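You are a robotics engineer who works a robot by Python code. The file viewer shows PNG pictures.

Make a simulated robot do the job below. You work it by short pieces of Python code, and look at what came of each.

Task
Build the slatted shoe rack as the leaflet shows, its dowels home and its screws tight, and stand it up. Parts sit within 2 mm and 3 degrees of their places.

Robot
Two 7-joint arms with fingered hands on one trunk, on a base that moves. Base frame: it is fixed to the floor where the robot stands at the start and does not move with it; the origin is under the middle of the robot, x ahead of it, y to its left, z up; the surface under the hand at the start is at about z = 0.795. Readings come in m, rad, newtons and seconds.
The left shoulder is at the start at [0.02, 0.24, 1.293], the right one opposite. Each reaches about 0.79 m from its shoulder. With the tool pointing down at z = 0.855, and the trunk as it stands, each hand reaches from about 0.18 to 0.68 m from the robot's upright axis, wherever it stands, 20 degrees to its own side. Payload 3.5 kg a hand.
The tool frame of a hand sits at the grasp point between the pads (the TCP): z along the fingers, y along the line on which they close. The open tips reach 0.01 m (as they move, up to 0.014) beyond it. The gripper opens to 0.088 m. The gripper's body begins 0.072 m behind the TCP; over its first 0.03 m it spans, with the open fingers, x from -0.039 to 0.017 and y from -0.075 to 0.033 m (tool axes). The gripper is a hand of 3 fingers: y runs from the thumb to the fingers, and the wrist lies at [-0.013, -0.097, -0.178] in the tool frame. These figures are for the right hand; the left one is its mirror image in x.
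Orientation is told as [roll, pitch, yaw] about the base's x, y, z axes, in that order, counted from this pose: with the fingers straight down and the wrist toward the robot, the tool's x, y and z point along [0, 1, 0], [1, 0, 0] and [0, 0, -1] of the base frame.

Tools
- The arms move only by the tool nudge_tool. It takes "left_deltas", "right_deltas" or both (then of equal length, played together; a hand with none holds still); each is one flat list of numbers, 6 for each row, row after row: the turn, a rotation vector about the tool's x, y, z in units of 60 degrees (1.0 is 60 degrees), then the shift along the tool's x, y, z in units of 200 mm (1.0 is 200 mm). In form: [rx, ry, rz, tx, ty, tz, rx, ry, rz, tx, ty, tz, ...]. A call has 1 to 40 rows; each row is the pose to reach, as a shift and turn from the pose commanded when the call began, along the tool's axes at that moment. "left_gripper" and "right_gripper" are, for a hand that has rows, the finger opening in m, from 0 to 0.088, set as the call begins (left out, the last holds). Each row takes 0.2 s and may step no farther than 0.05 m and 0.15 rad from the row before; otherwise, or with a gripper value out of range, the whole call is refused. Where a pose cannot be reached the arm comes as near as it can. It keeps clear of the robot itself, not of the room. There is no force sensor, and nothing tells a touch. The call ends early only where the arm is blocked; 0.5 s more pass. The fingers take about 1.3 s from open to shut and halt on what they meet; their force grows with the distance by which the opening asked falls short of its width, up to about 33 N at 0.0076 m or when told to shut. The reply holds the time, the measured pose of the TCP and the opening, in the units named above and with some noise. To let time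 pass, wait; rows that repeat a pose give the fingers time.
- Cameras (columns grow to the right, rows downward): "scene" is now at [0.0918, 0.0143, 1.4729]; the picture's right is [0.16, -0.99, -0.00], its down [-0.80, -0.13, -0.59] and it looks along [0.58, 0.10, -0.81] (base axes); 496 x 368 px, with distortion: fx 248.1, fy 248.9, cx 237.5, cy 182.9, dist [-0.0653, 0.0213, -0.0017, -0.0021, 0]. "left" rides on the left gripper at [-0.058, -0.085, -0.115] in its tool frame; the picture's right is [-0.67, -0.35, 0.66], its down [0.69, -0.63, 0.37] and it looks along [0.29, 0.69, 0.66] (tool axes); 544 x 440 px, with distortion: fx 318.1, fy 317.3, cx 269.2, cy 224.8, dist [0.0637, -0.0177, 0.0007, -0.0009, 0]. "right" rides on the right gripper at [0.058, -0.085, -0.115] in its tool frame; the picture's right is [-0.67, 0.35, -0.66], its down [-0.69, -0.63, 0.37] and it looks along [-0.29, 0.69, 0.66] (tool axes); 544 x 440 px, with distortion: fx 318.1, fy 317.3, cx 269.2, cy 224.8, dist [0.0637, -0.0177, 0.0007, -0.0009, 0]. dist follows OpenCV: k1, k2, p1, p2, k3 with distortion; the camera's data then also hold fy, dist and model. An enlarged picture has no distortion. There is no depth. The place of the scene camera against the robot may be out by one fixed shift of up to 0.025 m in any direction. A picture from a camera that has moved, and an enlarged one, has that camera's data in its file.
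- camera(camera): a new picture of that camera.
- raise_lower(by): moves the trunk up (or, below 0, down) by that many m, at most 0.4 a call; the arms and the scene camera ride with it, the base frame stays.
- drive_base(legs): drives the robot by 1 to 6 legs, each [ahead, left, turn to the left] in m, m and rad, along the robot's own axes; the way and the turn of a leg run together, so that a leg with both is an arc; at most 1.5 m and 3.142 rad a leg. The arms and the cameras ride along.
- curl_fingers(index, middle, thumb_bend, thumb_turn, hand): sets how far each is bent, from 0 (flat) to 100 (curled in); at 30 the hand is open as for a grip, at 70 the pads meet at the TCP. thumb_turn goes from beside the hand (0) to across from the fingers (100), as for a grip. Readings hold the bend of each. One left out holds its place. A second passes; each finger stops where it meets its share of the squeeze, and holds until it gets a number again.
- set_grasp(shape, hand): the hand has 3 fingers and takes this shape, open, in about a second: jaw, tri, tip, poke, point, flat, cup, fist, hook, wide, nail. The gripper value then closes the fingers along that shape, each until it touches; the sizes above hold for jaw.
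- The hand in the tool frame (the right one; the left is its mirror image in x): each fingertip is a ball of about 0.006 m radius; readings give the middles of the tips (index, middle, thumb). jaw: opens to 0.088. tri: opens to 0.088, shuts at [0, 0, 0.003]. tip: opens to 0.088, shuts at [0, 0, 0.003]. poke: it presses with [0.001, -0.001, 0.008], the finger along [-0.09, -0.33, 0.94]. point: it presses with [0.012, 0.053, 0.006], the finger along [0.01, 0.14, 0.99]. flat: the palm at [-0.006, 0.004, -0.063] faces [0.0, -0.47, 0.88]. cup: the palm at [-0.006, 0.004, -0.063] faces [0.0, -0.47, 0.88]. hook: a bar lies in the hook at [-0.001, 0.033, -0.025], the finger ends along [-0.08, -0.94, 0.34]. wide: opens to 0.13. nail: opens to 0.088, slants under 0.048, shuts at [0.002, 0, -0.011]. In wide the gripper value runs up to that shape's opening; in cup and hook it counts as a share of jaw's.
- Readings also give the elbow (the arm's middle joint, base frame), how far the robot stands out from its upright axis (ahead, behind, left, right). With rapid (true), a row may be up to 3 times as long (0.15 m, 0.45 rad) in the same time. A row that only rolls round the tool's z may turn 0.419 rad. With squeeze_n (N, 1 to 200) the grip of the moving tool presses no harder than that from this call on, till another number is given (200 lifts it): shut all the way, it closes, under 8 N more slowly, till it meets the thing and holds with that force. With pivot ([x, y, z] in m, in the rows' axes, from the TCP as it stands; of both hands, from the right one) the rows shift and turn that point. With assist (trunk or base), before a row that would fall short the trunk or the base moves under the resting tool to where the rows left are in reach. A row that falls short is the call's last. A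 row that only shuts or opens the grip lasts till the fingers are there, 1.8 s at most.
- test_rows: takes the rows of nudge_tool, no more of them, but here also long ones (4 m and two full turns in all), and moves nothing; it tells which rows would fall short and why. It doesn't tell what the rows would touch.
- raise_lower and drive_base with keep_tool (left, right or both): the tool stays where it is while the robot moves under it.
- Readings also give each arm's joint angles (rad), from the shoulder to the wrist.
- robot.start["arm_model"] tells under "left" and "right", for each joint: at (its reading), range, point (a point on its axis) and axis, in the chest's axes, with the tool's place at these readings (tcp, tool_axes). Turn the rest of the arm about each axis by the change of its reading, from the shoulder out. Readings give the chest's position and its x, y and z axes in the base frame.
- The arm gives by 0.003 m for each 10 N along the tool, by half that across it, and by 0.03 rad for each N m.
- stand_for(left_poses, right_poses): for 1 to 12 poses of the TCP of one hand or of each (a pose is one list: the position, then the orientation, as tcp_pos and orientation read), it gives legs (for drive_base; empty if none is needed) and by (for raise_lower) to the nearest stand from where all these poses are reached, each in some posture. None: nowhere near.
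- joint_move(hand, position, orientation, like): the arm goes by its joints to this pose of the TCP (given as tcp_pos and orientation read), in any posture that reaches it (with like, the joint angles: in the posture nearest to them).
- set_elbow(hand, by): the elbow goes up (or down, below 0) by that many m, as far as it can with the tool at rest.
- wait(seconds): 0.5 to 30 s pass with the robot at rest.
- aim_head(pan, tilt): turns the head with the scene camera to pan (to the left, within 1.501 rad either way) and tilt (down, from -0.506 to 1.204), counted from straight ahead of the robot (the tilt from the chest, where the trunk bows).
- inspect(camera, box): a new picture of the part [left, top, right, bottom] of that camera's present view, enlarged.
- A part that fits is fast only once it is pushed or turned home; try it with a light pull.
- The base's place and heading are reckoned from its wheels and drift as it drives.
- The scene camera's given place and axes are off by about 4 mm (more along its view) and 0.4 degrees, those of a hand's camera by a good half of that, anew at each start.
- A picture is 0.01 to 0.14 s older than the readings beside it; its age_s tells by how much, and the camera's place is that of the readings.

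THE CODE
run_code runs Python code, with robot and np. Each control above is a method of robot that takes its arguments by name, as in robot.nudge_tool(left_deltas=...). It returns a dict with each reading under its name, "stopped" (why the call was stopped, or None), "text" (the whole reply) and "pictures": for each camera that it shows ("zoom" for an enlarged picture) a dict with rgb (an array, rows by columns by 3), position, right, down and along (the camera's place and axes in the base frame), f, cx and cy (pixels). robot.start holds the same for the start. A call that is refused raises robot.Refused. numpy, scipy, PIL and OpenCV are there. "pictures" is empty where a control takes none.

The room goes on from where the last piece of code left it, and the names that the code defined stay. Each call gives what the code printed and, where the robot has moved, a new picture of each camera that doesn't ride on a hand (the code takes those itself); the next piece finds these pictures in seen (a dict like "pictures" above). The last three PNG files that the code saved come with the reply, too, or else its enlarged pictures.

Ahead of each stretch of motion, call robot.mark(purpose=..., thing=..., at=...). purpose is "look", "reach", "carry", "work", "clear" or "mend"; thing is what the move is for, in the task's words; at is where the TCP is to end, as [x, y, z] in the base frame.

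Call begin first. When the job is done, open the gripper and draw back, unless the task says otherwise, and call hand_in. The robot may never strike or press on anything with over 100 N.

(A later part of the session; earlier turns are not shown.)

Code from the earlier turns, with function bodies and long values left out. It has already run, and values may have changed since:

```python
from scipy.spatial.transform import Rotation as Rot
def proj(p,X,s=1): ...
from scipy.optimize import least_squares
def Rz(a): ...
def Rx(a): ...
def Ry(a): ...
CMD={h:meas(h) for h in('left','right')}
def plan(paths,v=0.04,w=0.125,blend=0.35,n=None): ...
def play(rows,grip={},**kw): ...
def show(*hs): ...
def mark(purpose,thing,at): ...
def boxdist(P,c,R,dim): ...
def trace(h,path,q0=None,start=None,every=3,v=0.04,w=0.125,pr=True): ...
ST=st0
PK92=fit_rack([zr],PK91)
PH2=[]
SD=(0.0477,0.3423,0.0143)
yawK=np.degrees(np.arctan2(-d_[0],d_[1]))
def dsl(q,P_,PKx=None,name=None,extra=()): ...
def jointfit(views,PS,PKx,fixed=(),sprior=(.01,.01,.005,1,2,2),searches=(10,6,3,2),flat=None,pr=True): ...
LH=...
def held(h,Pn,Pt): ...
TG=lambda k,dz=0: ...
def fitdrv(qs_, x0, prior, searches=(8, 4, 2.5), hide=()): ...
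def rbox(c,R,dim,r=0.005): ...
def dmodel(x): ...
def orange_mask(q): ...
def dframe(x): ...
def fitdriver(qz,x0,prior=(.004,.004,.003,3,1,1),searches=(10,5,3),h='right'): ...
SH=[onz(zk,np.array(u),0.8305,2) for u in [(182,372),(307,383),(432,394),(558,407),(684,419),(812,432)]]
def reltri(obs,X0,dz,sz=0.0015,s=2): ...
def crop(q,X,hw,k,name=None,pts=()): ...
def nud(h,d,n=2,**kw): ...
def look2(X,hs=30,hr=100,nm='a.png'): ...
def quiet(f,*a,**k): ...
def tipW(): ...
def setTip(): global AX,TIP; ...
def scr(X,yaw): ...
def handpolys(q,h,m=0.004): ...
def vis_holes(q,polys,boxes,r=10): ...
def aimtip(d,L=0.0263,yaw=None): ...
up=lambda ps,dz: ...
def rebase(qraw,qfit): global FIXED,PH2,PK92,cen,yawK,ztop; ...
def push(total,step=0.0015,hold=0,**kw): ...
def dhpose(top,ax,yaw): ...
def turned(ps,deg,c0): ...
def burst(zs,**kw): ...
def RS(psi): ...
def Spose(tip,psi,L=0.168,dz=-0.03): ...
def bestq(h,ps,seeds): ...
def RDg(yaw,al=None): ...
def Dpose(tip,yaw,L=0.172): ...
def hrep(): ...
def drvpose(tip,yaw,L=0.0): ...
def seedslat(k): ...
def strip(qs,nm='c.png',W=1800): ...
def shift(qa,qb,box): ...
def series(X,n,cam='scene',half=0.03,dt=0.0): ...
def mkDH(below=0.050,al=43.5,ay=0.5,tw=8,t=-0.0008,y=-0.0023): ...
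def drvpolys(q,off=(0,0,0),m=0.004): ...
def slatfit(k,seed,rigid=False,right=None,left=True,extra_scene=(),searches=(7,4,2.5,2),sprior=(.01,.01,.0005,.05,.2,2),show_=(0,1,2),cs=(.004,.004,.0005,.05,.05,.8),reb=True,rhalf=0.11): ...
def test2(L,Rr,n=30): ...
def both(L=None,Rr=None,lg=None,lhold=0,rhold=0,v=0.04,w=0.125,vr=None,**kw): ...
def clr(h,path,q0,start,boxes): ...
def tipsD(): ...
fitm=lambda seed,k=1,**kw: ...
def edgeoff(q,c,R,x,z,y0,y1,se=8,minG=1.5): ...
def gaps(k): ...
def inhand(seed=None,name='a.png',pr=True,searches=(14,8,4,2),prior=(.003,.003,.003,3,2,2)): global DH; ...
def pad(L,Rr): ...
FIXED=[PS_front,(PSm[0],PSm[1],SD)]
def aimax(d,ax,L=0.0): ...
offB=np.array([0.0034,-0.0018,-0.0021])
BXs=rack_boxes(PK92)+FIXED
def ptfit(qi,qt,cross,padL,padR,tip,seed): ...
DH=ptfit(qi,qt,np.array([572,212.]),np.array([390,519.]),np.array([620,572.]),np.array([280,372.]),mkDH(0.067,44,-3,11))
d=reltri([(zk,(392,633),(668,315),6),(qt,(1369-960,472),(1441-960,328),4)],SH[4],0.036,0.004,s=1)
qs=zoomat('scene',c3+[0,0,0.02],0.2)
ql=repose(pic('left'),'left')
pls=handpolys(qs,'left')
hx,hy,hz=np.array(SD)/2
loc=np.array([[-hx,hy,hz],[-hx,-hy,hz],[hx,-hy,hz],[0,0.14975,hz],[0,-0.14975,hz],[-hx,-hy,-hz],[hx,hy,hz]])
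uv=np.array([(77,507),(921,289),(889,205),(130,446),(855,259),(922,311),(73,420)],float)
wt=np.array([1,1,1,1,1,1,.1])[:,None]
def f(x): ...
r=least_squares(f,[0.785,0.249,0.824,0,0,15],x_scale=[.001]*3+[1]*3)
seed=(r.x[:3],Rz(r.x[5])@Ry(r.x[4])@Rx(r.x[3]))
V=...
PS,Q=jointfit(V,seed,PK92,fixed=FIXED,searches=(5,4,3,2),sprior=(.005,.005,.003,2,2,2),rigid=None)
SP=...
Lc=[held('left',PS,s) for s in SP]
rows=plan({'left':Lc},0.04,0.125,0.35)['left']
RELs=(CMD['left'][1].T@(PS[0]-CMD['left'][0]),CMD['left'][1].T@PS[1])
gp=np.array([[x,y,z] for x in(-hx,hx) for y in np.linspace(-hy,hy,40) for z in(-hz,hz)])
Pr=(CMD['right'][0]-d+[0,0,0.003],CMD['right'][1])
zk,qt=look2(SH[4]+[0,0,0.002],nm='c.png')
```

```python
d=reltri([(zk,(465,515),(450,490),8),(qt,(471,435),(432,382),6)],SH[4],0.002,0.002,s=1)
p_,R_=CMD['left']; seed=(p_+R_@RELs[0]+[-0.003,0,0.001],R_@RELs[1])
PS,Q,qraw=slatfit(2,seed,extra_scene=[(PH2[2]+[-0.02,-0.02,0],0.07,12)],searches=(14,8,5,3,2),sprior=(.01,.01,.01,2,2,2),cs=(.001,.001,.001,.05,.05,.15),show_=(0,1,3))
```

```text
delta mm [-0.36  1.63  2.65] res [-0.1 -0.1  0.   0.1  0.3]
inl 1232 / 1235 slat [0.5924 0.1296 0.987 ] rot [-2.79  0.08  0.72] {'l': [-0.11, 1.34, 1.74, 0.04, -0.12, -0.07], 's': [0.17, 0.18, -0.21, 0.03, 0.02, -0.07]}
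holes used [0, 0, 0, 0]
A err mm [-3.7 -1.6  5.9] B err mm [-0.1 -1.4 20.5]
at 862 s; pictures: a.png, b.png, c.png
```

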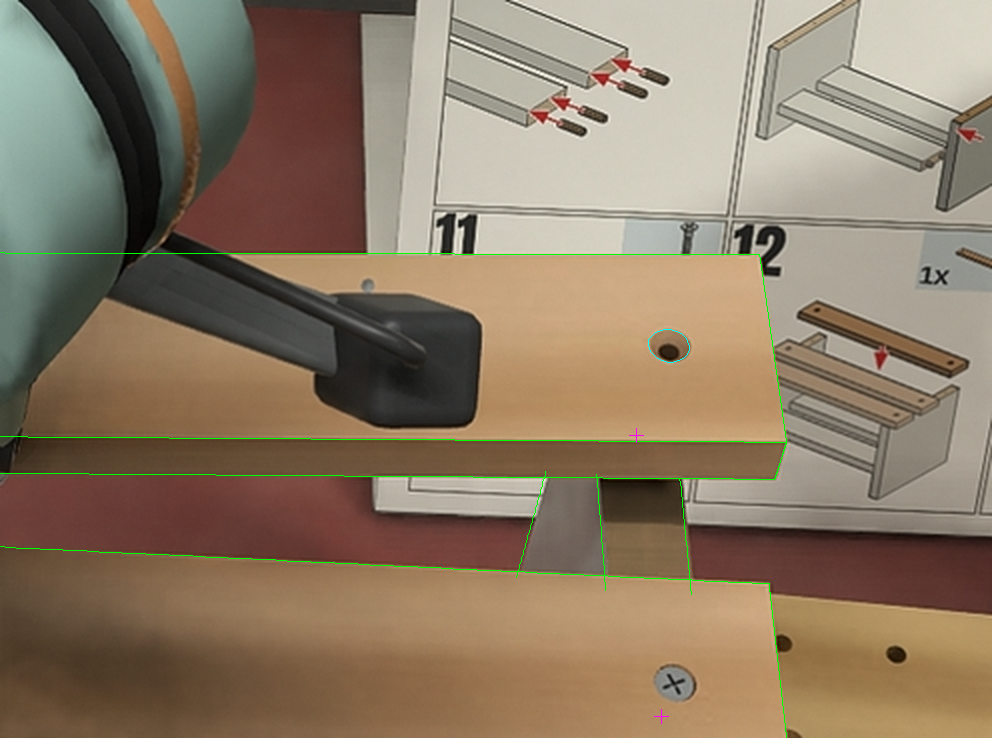

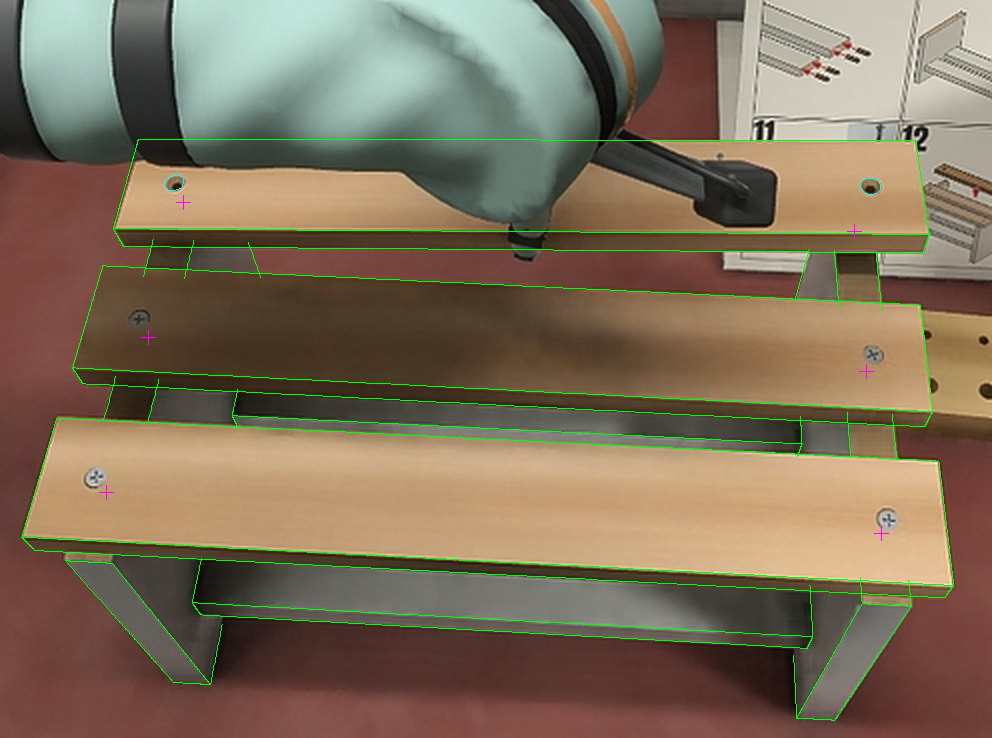

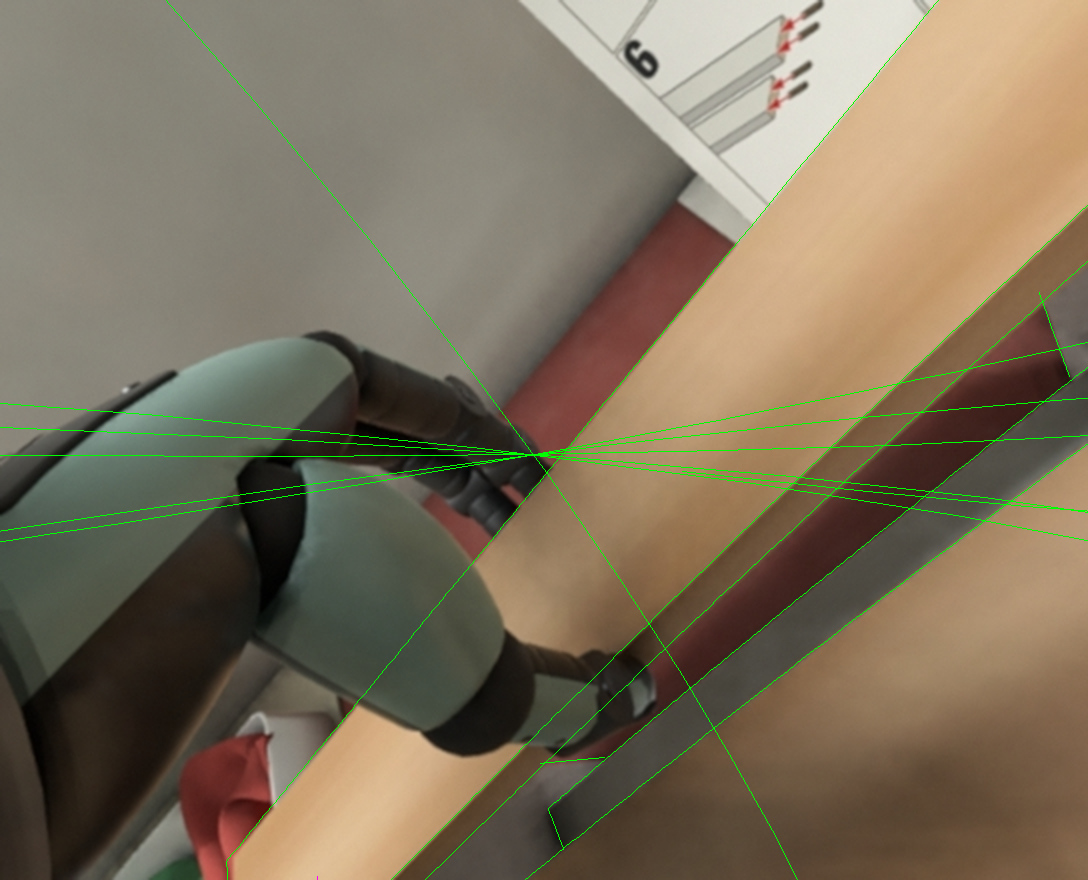

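```python
pl,Rl=CMD['left']; piv=pl+np.array([-0.0045,0,-0.002]); ax=PS[1][:,0]; M=Rot.from_rotvec(ax*np.radians(2.79)).as_matrix()
PSl=(piv+M@(PS[0]-piv),M@PS[1]); Pl=held('left',PSl,TG(2,0.0005)); print(np.round((Pl[0]-pl)*1000,1), np.degrees(Rot.from_matrix(Pl[1]@Rl.T).as_rotvec()))
mark('carry','rear slat down onto the side panels (bit into screw 5)',Pl[0])
p0,R0s=CMD['right']; p0=p0-[d[0],d[1],0]
rR=[(p0+[0,0,z/1000],R0s) for z in (-0.5,-2.5,-4.8,-5.6,-5.6)]
rL=[(np.r_[Pl[0][:2],pl[2]+(Pl[0][2]-pl[2])*t],Pl[1]) for t in (0.2,0.45,0.7,0.9,1.0)]
play({'left':rL,'right':rR}); show('left','right'); print(ST['right_fingertips'])
zk,qt=look2(SH[4]+[0,0,0.002],nm='c.png')
PS,Q,qraw=slatfit(2,TG(2,0.0005),extra_scene=[(PH2[2]+[-0.02,-0.02,0],0.07,12)],searches=(10,6,4,2),sprior=(.01,.01,.01,2,2,2),cs=(.001,.001,.001,.05,.05,.15),show_=(0,1))
```

```text
[  1.8   1.1 -13.1] [ 0.0107  0.1908 -0.7267]
left pos [0.598  0.1235 0.9758] err mm [-0.1  0.4  0.5] rot err deg [-0.18 -0.16  0.21] w 0.0421 t 863.1
right pos [ 0.586  -0.2023  0.987 ] err mm [0.2 0.5 2.3] rot err deg [0.05 0.01 0.29] w 0.0347 t 863.1
[[0.0051, 0.0229, 0.0043], [-0.0097, 0.0253, 0.0042], [-0.0012, -0.0265, 0.002]]
split 900
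inl 1165 / 1165 slat [0.5934 0.1327 0.9761] rot [ 0.12 -0.31 -0.2 ] {'l': [0.71, 1.2, 0.51, 0.01, -0.17, -0.05], 's': [0.19, 0.12, -0.27, 0.02, 0.02, -0.07]}
holes used [0, 0, 0, 0]
A err mm [-0.3  1.9  2.8] B err mm [-1.5  2.2  2. ]
at 864 s; pictures: scene, c.png, a.png, b.png
```

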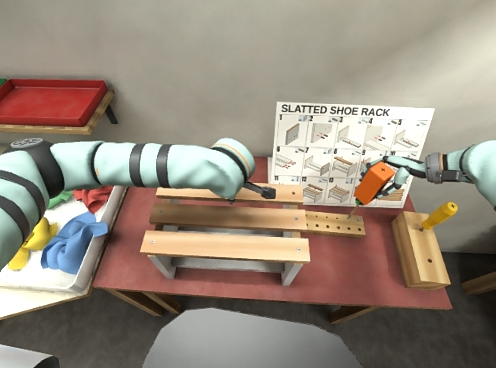

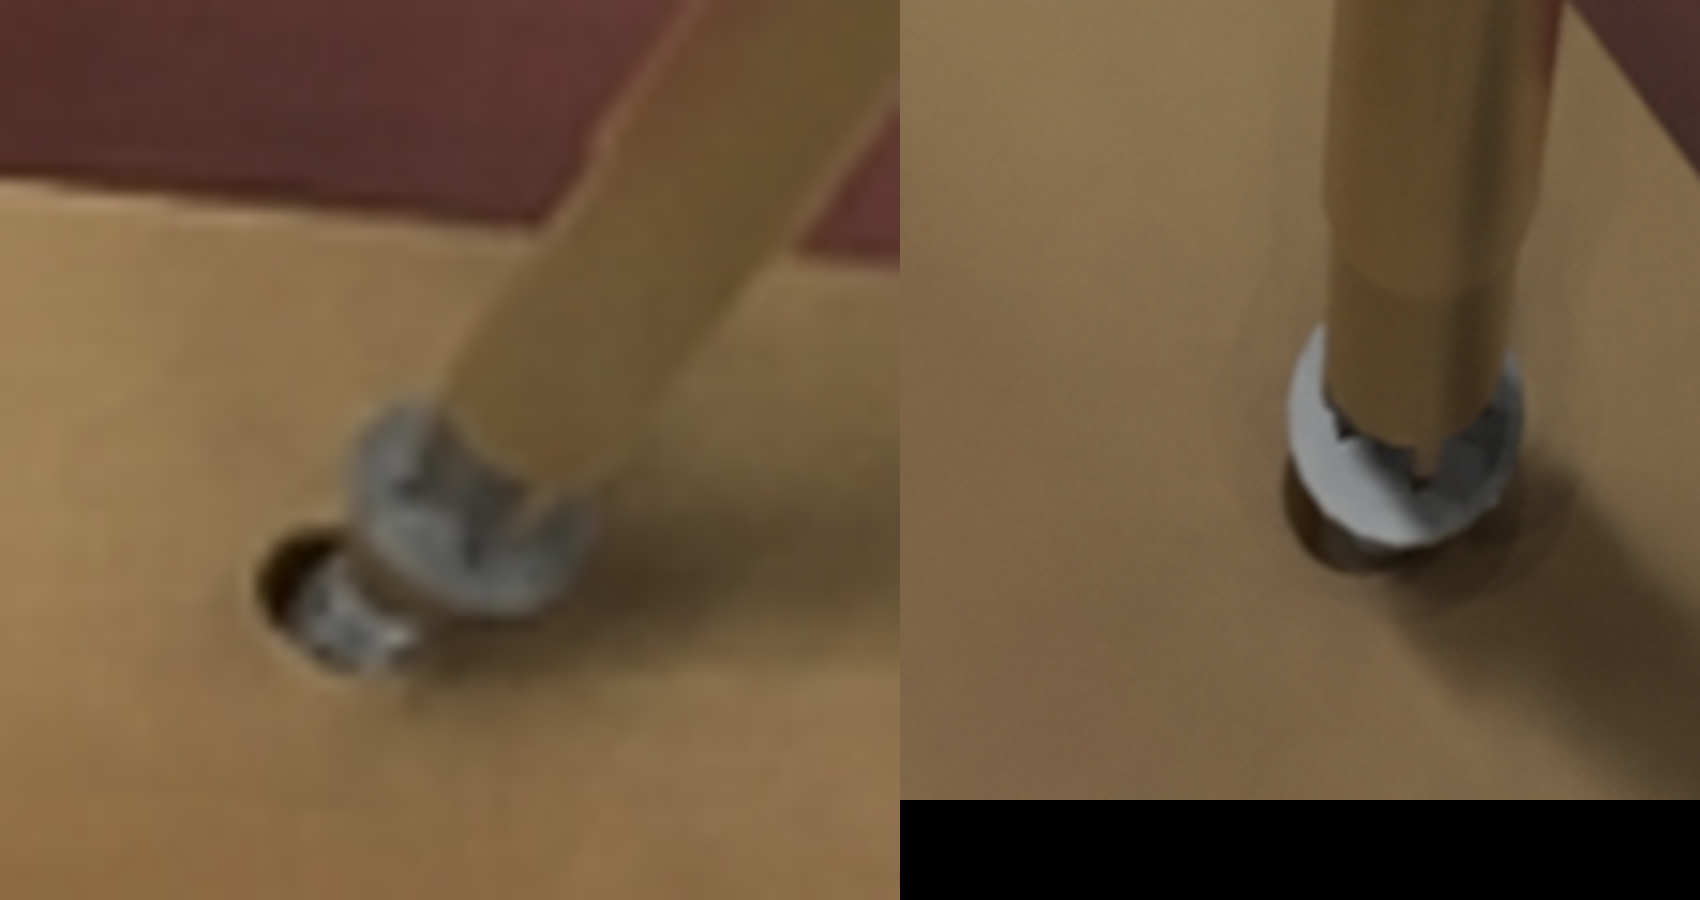

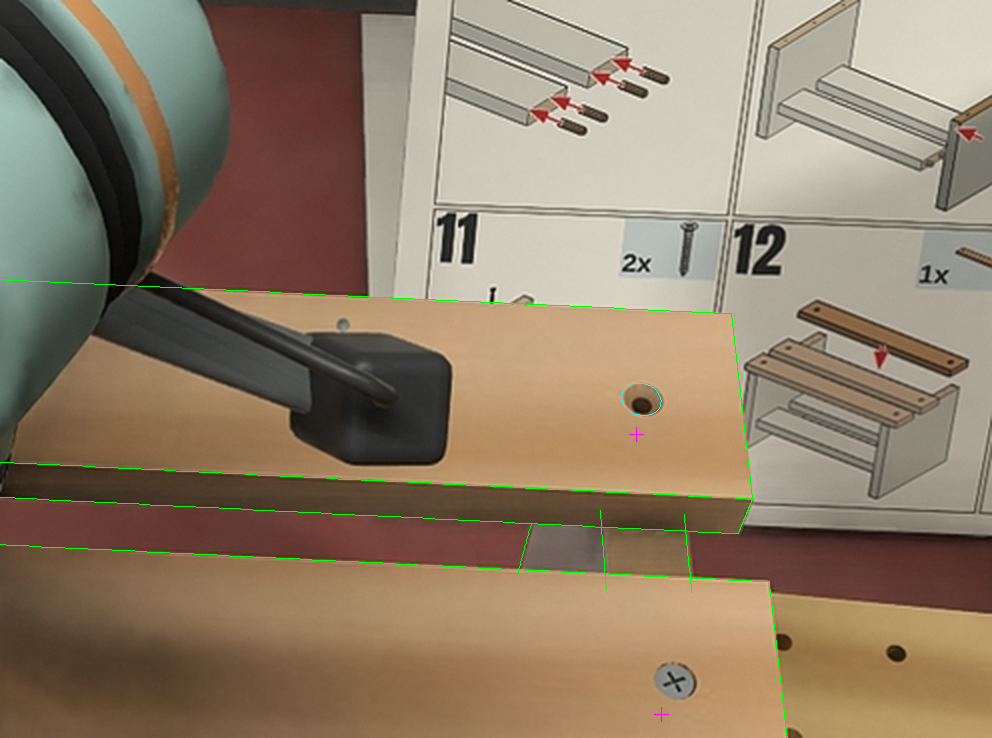

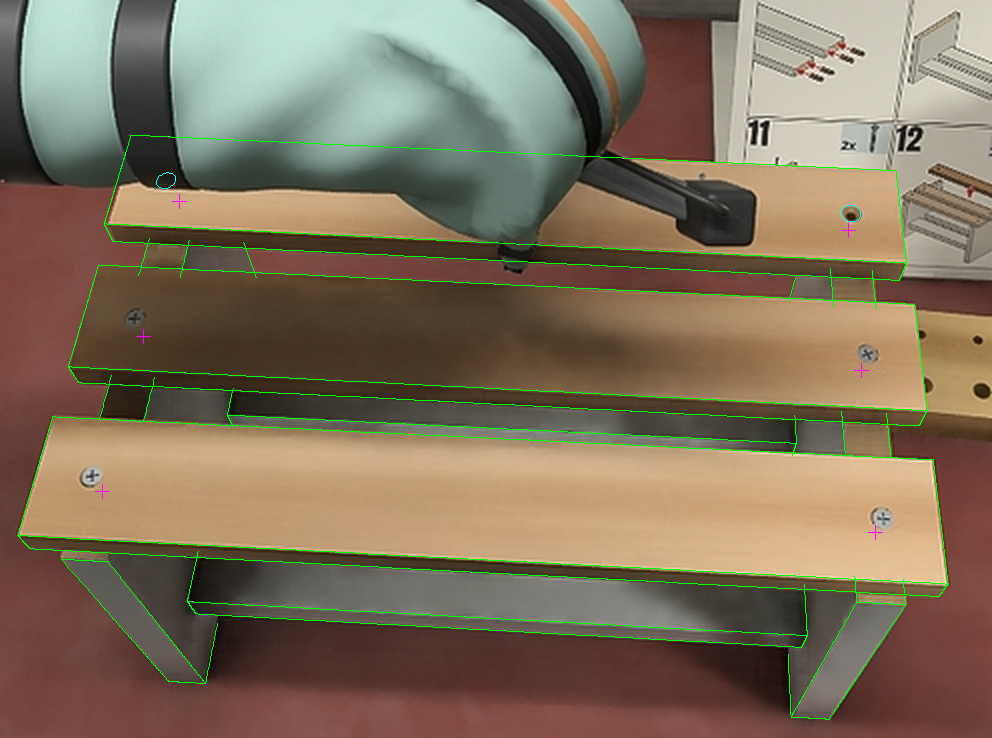

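```python
mark('carry','screw 5 (lift it out of the block on the bit)',p0+[0,0,0.033])
p0=p0+[0,0.0003,0]
play({'right':[(p0+[0,0,z/1000],R0s) for z in (-6.0,-3,4,13,23,33)]}); show('right'); print(ST['right_fingertips'])
zk,qt=look2(SH[4]+[0,0,0.018],hs=60,hr=200,nm='b.png')
```

```text
right pos [ 0.5858 -0.2022  1.0218] err mm [ 0.   0.3 -1.5] rot err deg [0.08 0.27 0.28] w 0.0344 t 865.6
[[0.0051, 0.0229, 0.0043], [-0.0086, 0.0248, 0.0033], [-0.0021, -0.0274, 0.003]]
split 960
at 866 s; pictures: scene, b.png
```

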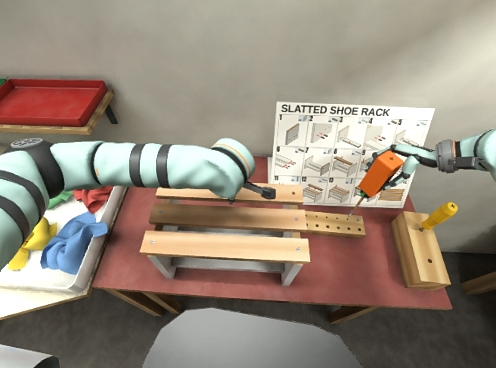

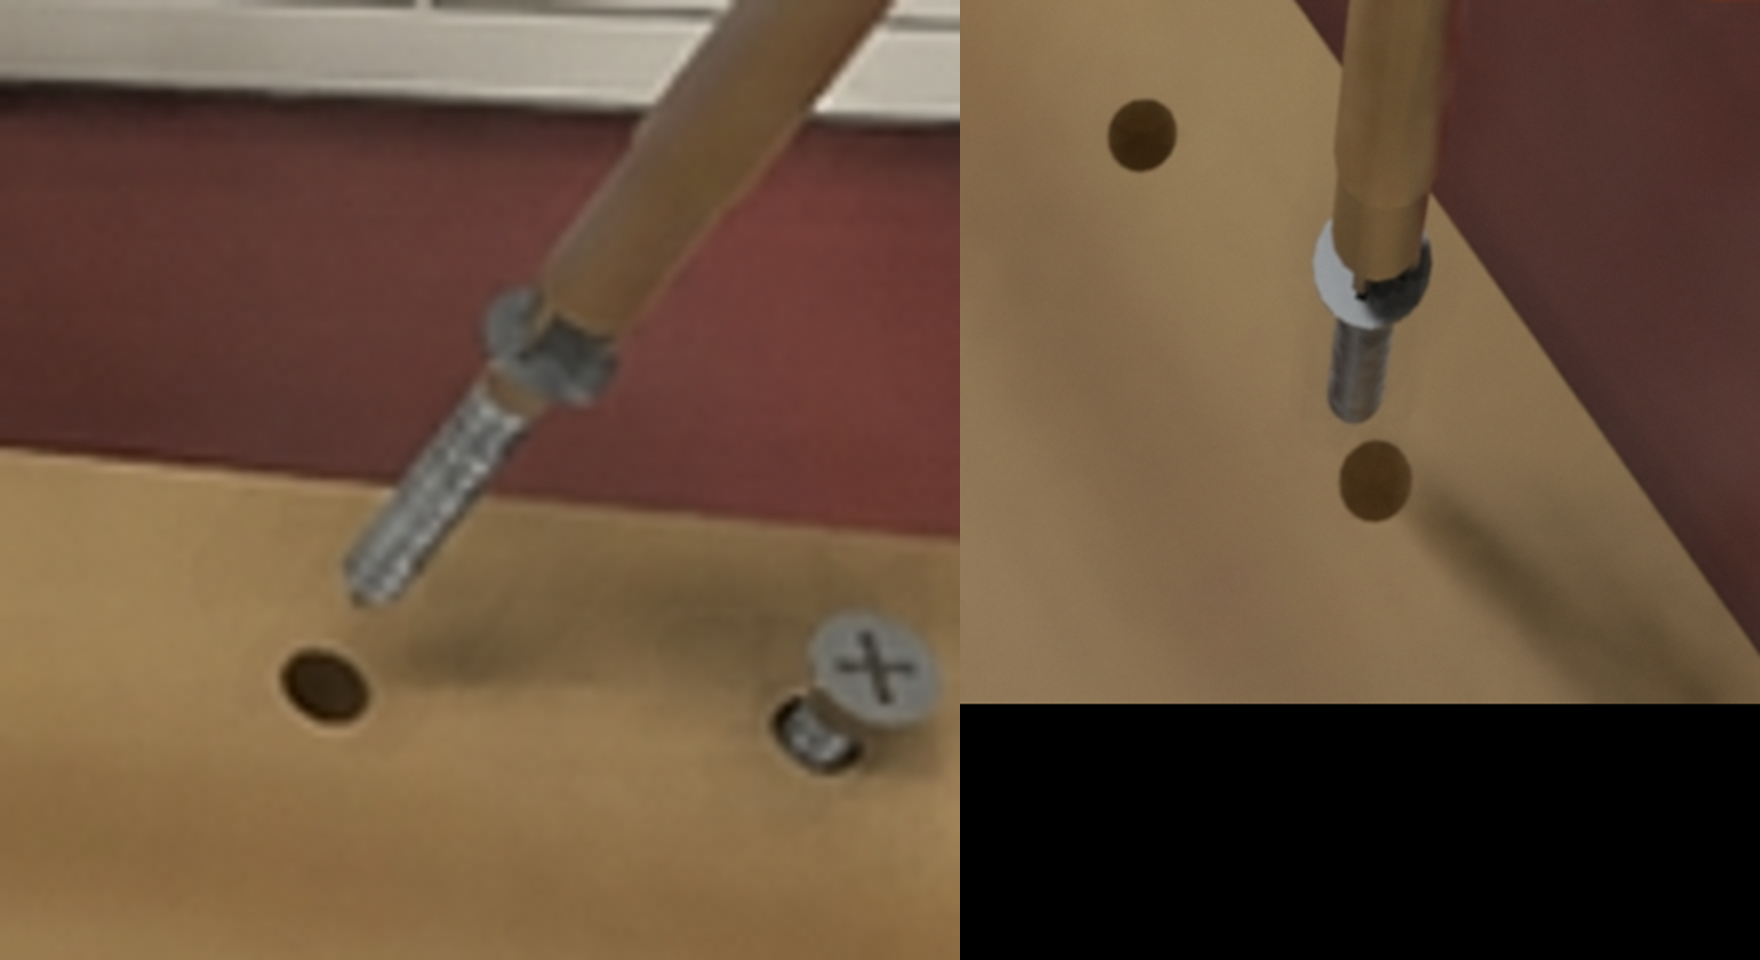

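```python
qi=inhand(searches=(10,6,3,2)); hrep()
oB=np.array([0.0065,-0.0043,-0.0045]); HB=np.r_[PH2[5][:2],0.9812]
Rp=[drvpose(SH[4]+offB+[0.0,0.008,0.12],21),drvpose((0.587,-0.165,1.02),27),drvpose((0.586,-0.08,1.04),35),drvpose(HB+oB+[0,0,0.012],40,0.0263)]
trace('right',Rp,v=0.03)
```

```text
inliers [[(130, 143), (40, 43)]]
865.6 pinch below top 65.5 off t,y [-3.3 -0.9] alpha 37.18 ay 1.97 twist 9.3 tip [-99.1   4.5 126.8] world tilt [1.31 1.46]
0 [ 0.586 -0.202  1.033] [ 0.59  0.95 -0.49  1.49  2.17 -1.3   0.26] elbow [ 0.25 -0.37  1.16] 
3 [ 0.587 -0.196  1.109] [ 0.72  1.05 -0.51  1.57  2.25 -1.39  0.44] elbow [ 0.26 -0.38  1.2 ] 
6 [ 0.587 -0.151  1.18 ] [ 0.92  1.04 -0.56  1.62  2.36 -1.5   0.59] elbow [ 0.3  -0.38  1.23] 
9 [ 0.585 -0.068  1.195] [ 1.05  0.9  -0.64  1.65  2.32 -1.51  0.67] elbow [ 0.34 -0.35  1.24] 
12 [ 0.585 -0.02   1.176] [ 1.07  0.79 -0.7   1.65  2.25 -1.48  0.67] elbow [ 0.36 -0.32  1.22] 
max joint step 0.07
at 866 s; pictures: a.png
```

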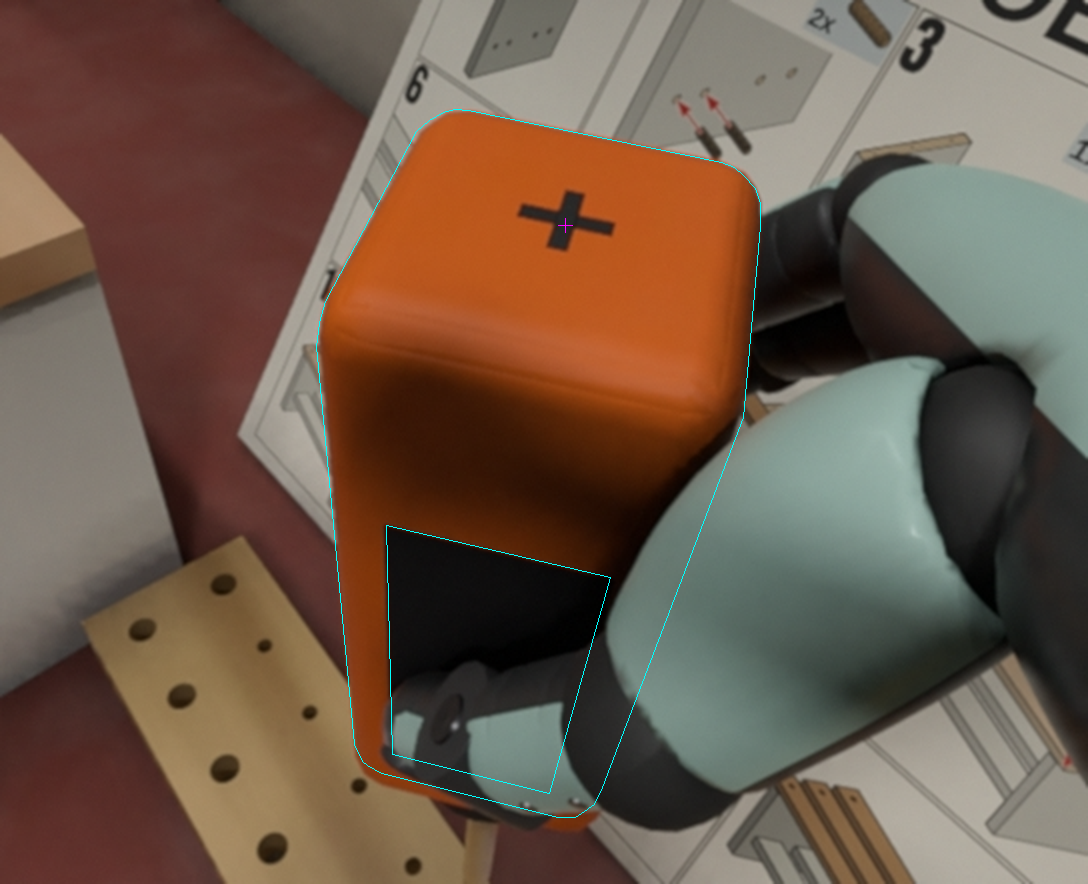

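```python
p,R=CMD['right']
DH=ptfit(qi,qt,np.array([566,220.]),np.array([388,523.]),np.array([612,575.]),np.array([413,275.]),DH); hrep()
Rp=[drvpose(SH[4]+offB+[0.0,0.008,0.12],21),drvpose((0.587,-0.165,1.02),27),drvpose((0.586,-0.08,1.04),35),drvpose(HB+oB+[0,0,0.013],40,0.0263)]
mark('carry','screw 5 to the right hole of the rear slat',Rp[-1][0])
both(None,Rp,vr=0.028)
zk,qt=look2(HB+[0,0,0.008],hs=60,hr=200,nm='c.png')
PS,Q,qraw=slatfit(2,PS,right=PH2[5]+[-0.02,0.01,0.014],rhalf=0.13,extra_scene=[(PH2[2]+[-0.02,-0.02,0],0.07,12)],searches=(8,5,3,2),sprior=(.01,.01,.01,2,2,2),cs=(.001,.001,.001,.05,.05,.15),show_=(0,4))
```

```text
[-0.   0.1 -0.1 -0.   0.2 -0.   0.  -0.   0.   0.   0.  -0.   0.1 -0.1]
865.6 pinch below top 65.7 off t,y [-4.1 -1.9] alpha 38.01 ay 0.62 twist 9.1 tip [-101.4   -0.2  124.8] world tilt [0.33 0.22]
right pos [ 0.5845 -0.019   1.1773] err mm [-0.3  0.   0.5] rot err deg [-0.03  0.07  0.54] w 0.0348 t 868.8
split 960
inl 1213 / 1217 slat [0.5938 0.1327 0.9755] rot [ 0.2  -0.94 -0.03] {'l': [0.43, 1.05, 1.72, 0.09, -0.14, 0.02], 'r': [1.41, -1.87, 4.39, 0.03, -0.06, 0.49], 's': [0.18, 0.13, -0.12, 0.02, 0.02, -0.06]}
holes used [0, 0, 0, 0, 0]
A err mm [-0.2  1.9  2.5] B err mm [-0.5  2.1  0.9]
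at 869 s; pictures: scene, c.png, a.png, b.png
```

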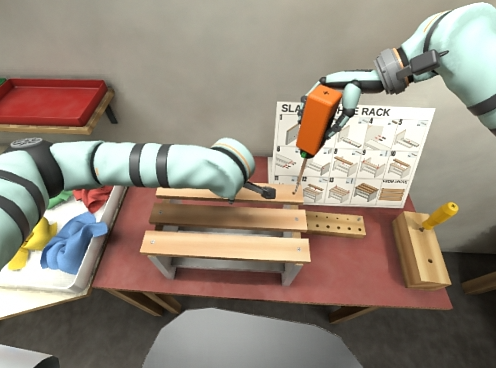

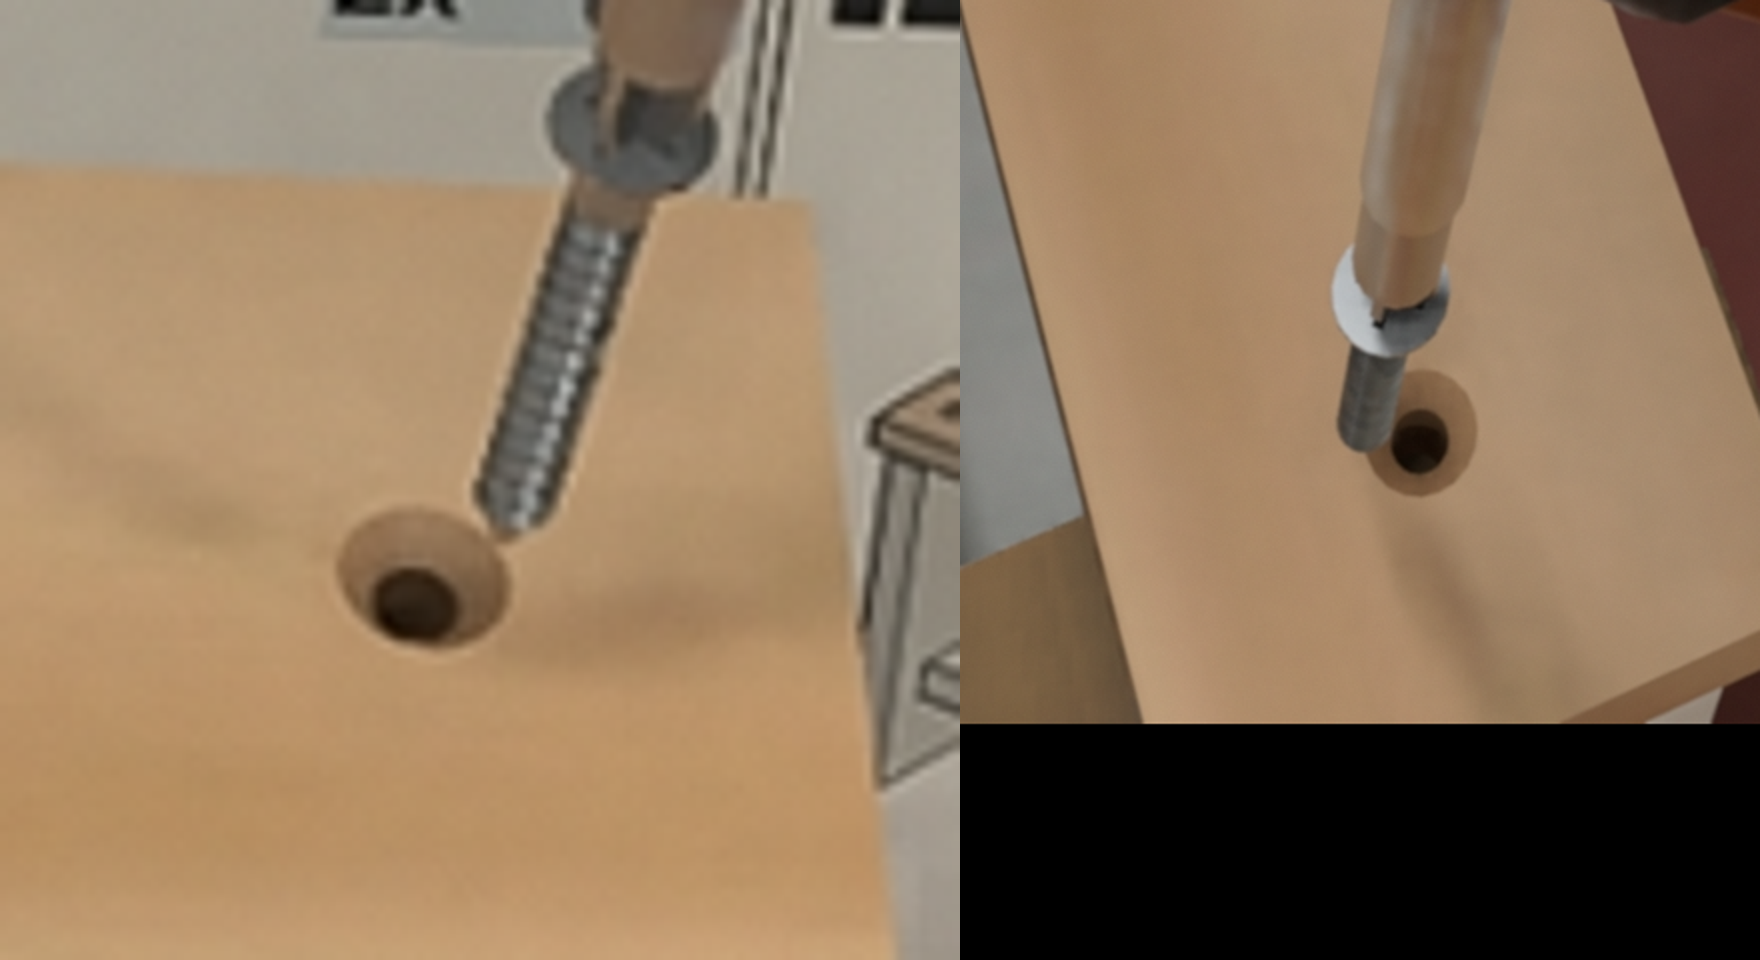

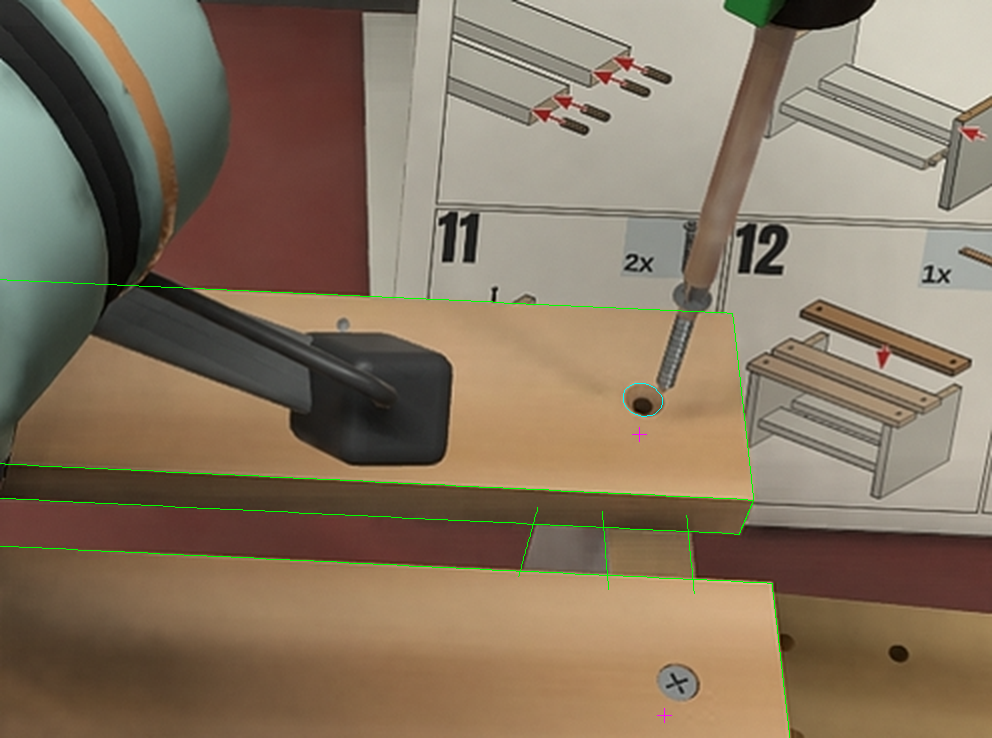

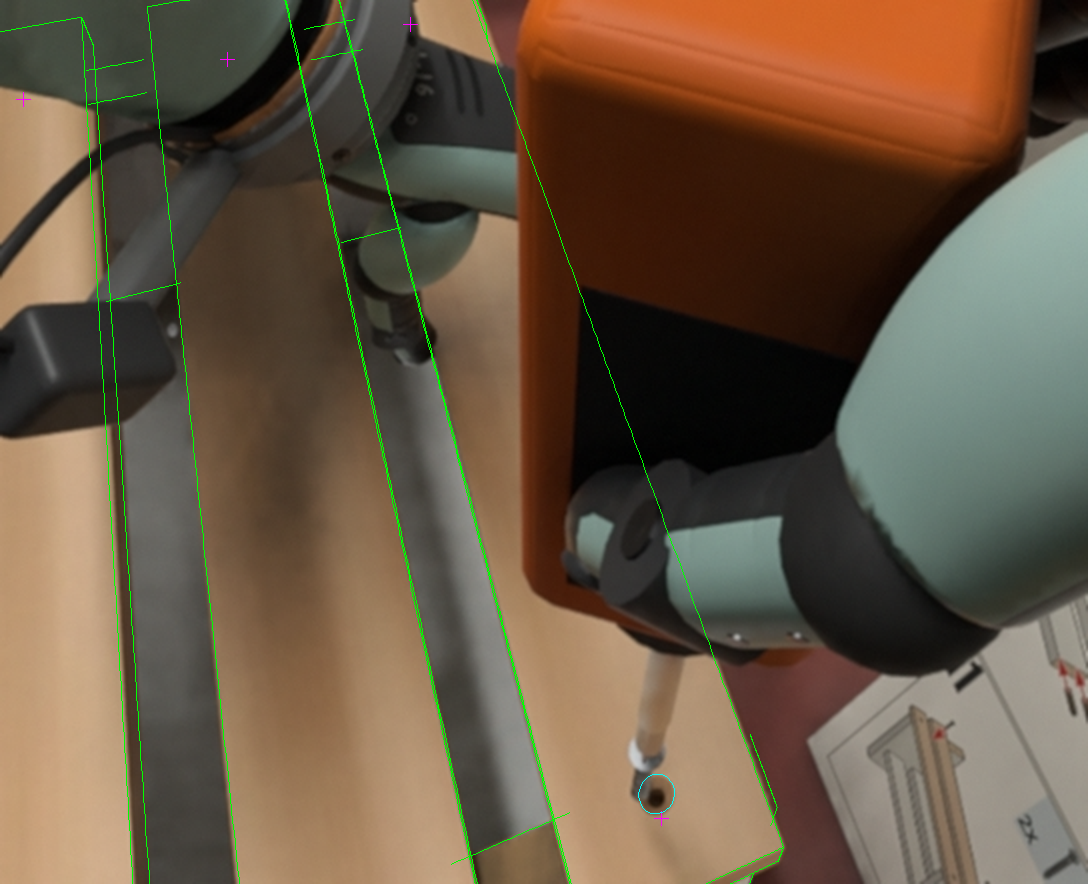

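```python
gaps(2)
d=reltri([(zk,(423,577),(508,528),6),(qt,(1421-960,432),(1361-960,432),4)],HB,0.010,0.004,s=1)
for i,F in enumerate(FIXED): print(i,[np.round((F[0]+F[1]@[0,s*0.14975,-0.00715]-PH2[j])*1000,1) for s,j in((1,i),(-1,3+i))])
```

```text
A slat edge [ 0.7   0.12 24.  ] fixed slat edge [ 1.    0.11 24.  ] rel -0.30
B slat edge [-0.23  0.   24.  ] fixed slat edge [ 0.77  0.   24.  ] rel -1.00
delta mm [-5.51 -0.8  12.52] res [-0.2 -0.1 -0.   0.2  0.6]
0 [array([-0.2,  0.2,  0.3]), array([0.4, 0.1, 0.2])]
1 [array([1.1, 0.1, 0.2]), array([0.3, 0.1, 0. ])]
at 869 s; pictures: a.png, b.png
```

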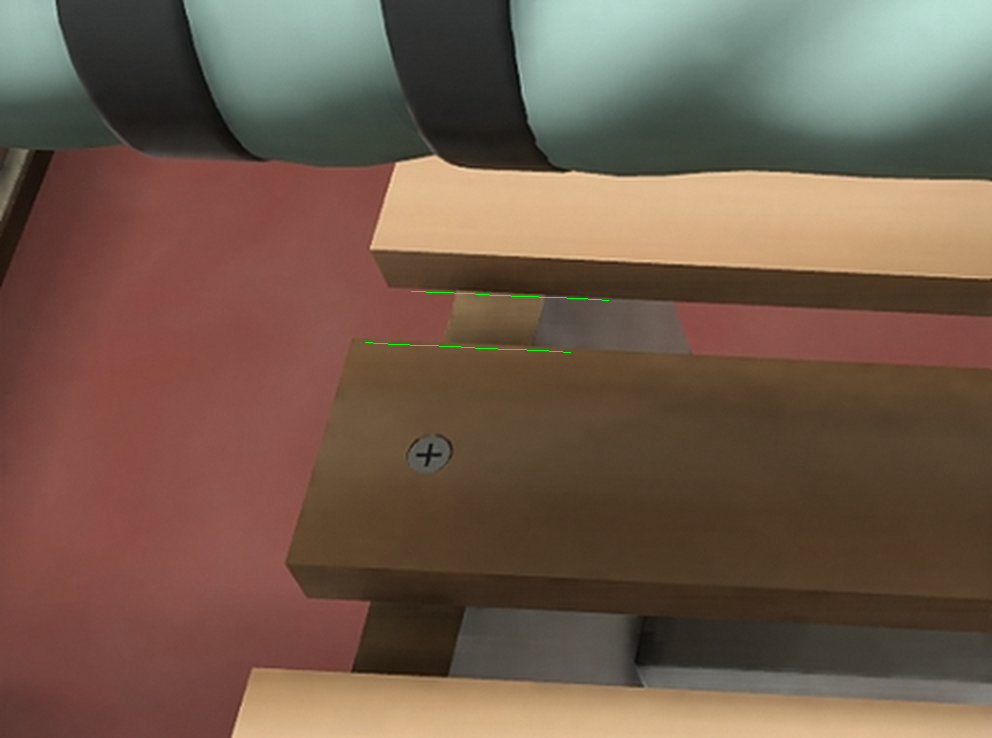

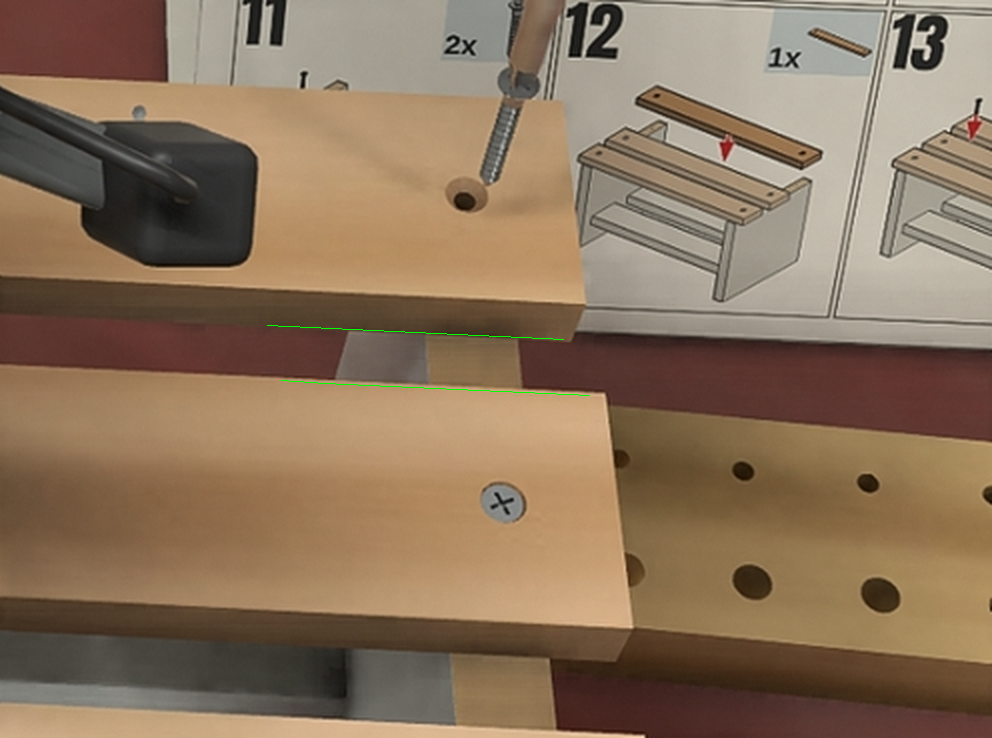

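```python
e=reltri([(zk,(508,528),(632,130),6),(qt,(1361-960,432),(1391-960,298),4)],HB+d,0.027,0.001,s=1); print('lean deg',np.degrees(e[:2]/e[2]))
qi=inhand(searches=(10,6,3,2)); hrep()
```

```text
delta mm [ 1.56 -0.55 29.77] res [ 0.1  1.8  1.2 -0.6  2.8]
lean deg [ 3.0029 -1.0658]
  inliers [[(154, 155)]]
868.8 pinch below top 65.5 off t,y [-3.7 -1.3] alpha 36.22 ay -0.88 twist 7.9 tip [-97.4  -3.7 128.2] world tilt [-2.31  0.43]
at 869 s; pictures: a.png
```

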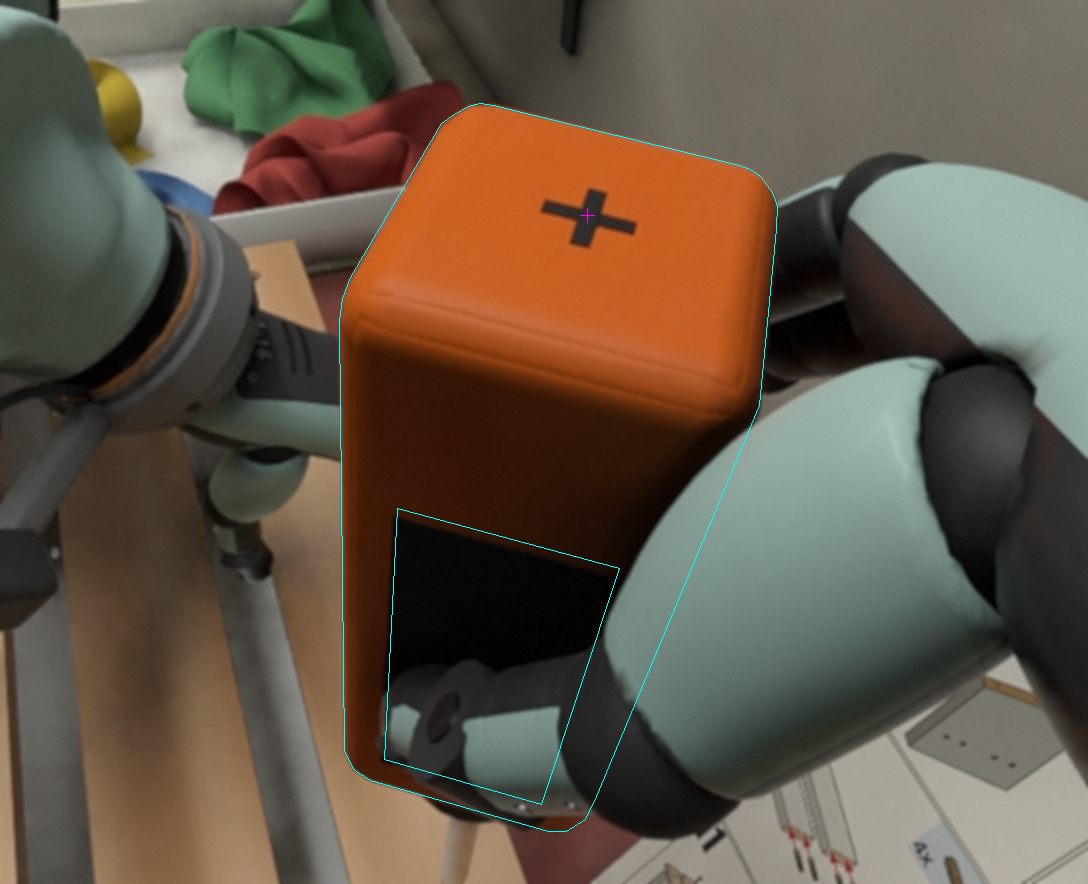

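```python
pl,Rl=CMD['left']; RK=Rz(yawK); dl=RK@np.array([0.0003,-0.00205,0]); Mz=Rz(0.35); cS=PS[0]
P1=(cS+Mz@(pl-cS)+dl,Mz@Rl); P2=(P1[0]-[0,0,0.0035],P1[1])
Pr=aimtip([0.0061,-0.0013,-0.0100],0.0263)
mark('carry','rear slat onto its holes, screw 5 over its hole',Pr[0])
rR=plan({'right':[Pr]},n=4)['right']; rL=[P1,P1,(P1[0]-[0,0,0.002],P1[1]),P2]
play(pad(rL,rR)); show('left','right')
zk,qt=look2(HB+[0,0,0.003],hs=36,hr=120,nm='c.png')
PS,Q,qraw=slatfit(2,TG(2,0.0003),right=PH2[5]+[-0.02,0.01,0.014],rhalf=0.13,extra_scene=[(PH2[2]+[-0.02,-0.02,0],0.07,12)],searches=(8,5,3,2),sprior=(.01,.01,.01,2,2,2),cs=(.001,.001,.001,.05,.05,.15),show_=())
gaps(2)
```

```text
left pos [0.5972 0.1223 0.9767] err mm [-1.   1.2  4.9] rot err deg [-0.19 -0.27 -0.14] w 0.0424 t 870.0
right pos [ 0.5812 -0.0186  1.167 ] err mm [-2.1  0.3  0.1] rot err deg [-0.1   0.46  0.48] w 0.0352 t 870.0
split 864
Traceback (most recent call last):
  File "code526", line 8, in <module>
    PS,Q,qraw=slatfit(2,TG(2,0.0003),right=PH2[5]+[-0.02,0.01,0.014],rhalf=0.13,extra_scene=[(PH2[2]+[-0.02,-0.02,0],0.07,12)],searches=(8,5,3,2),sprior=(.01,.01,.01,2,2,2),cs=(.001,.001,.001,.05,.05,.15),show_=())
              ~~~~~~~^^^^^^^^^^^^^^^^^^^^^^^^^^^^^^^^^^^^^^^^^^^^^^^^^^^^^^^^^^^^^^^^^^^^^^^^^^^^^^^^^^^^^^^^^^^^^^^^^^^^^^^^^^^^^^^^^^^^^^^^^^^^^^^^^^^^^^^^^^^^^^^^^^^^^^^^^^^^^^^^^^^^^^^^^^^^^^^^^^^^^^^^^^^^^^^^^
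  File "code426", line 7, in slatfit
    V=[]; BXa=rack_boxes(PK92)+FIXED+[(seed[0],seed[1],SD)]
              ~~~~~~~~~~^^^^^^
  File "code304", line 4, in rack_boxes
    def rack_boxes(P_): return [(P_[0]+P_[1]@c_,P_[1],d_) for c_,d_ in RK]
                                                              ^^^^^
ValueError: too many values to unpack (expected 2)
at 870 s; pictures: scene, c.png
```

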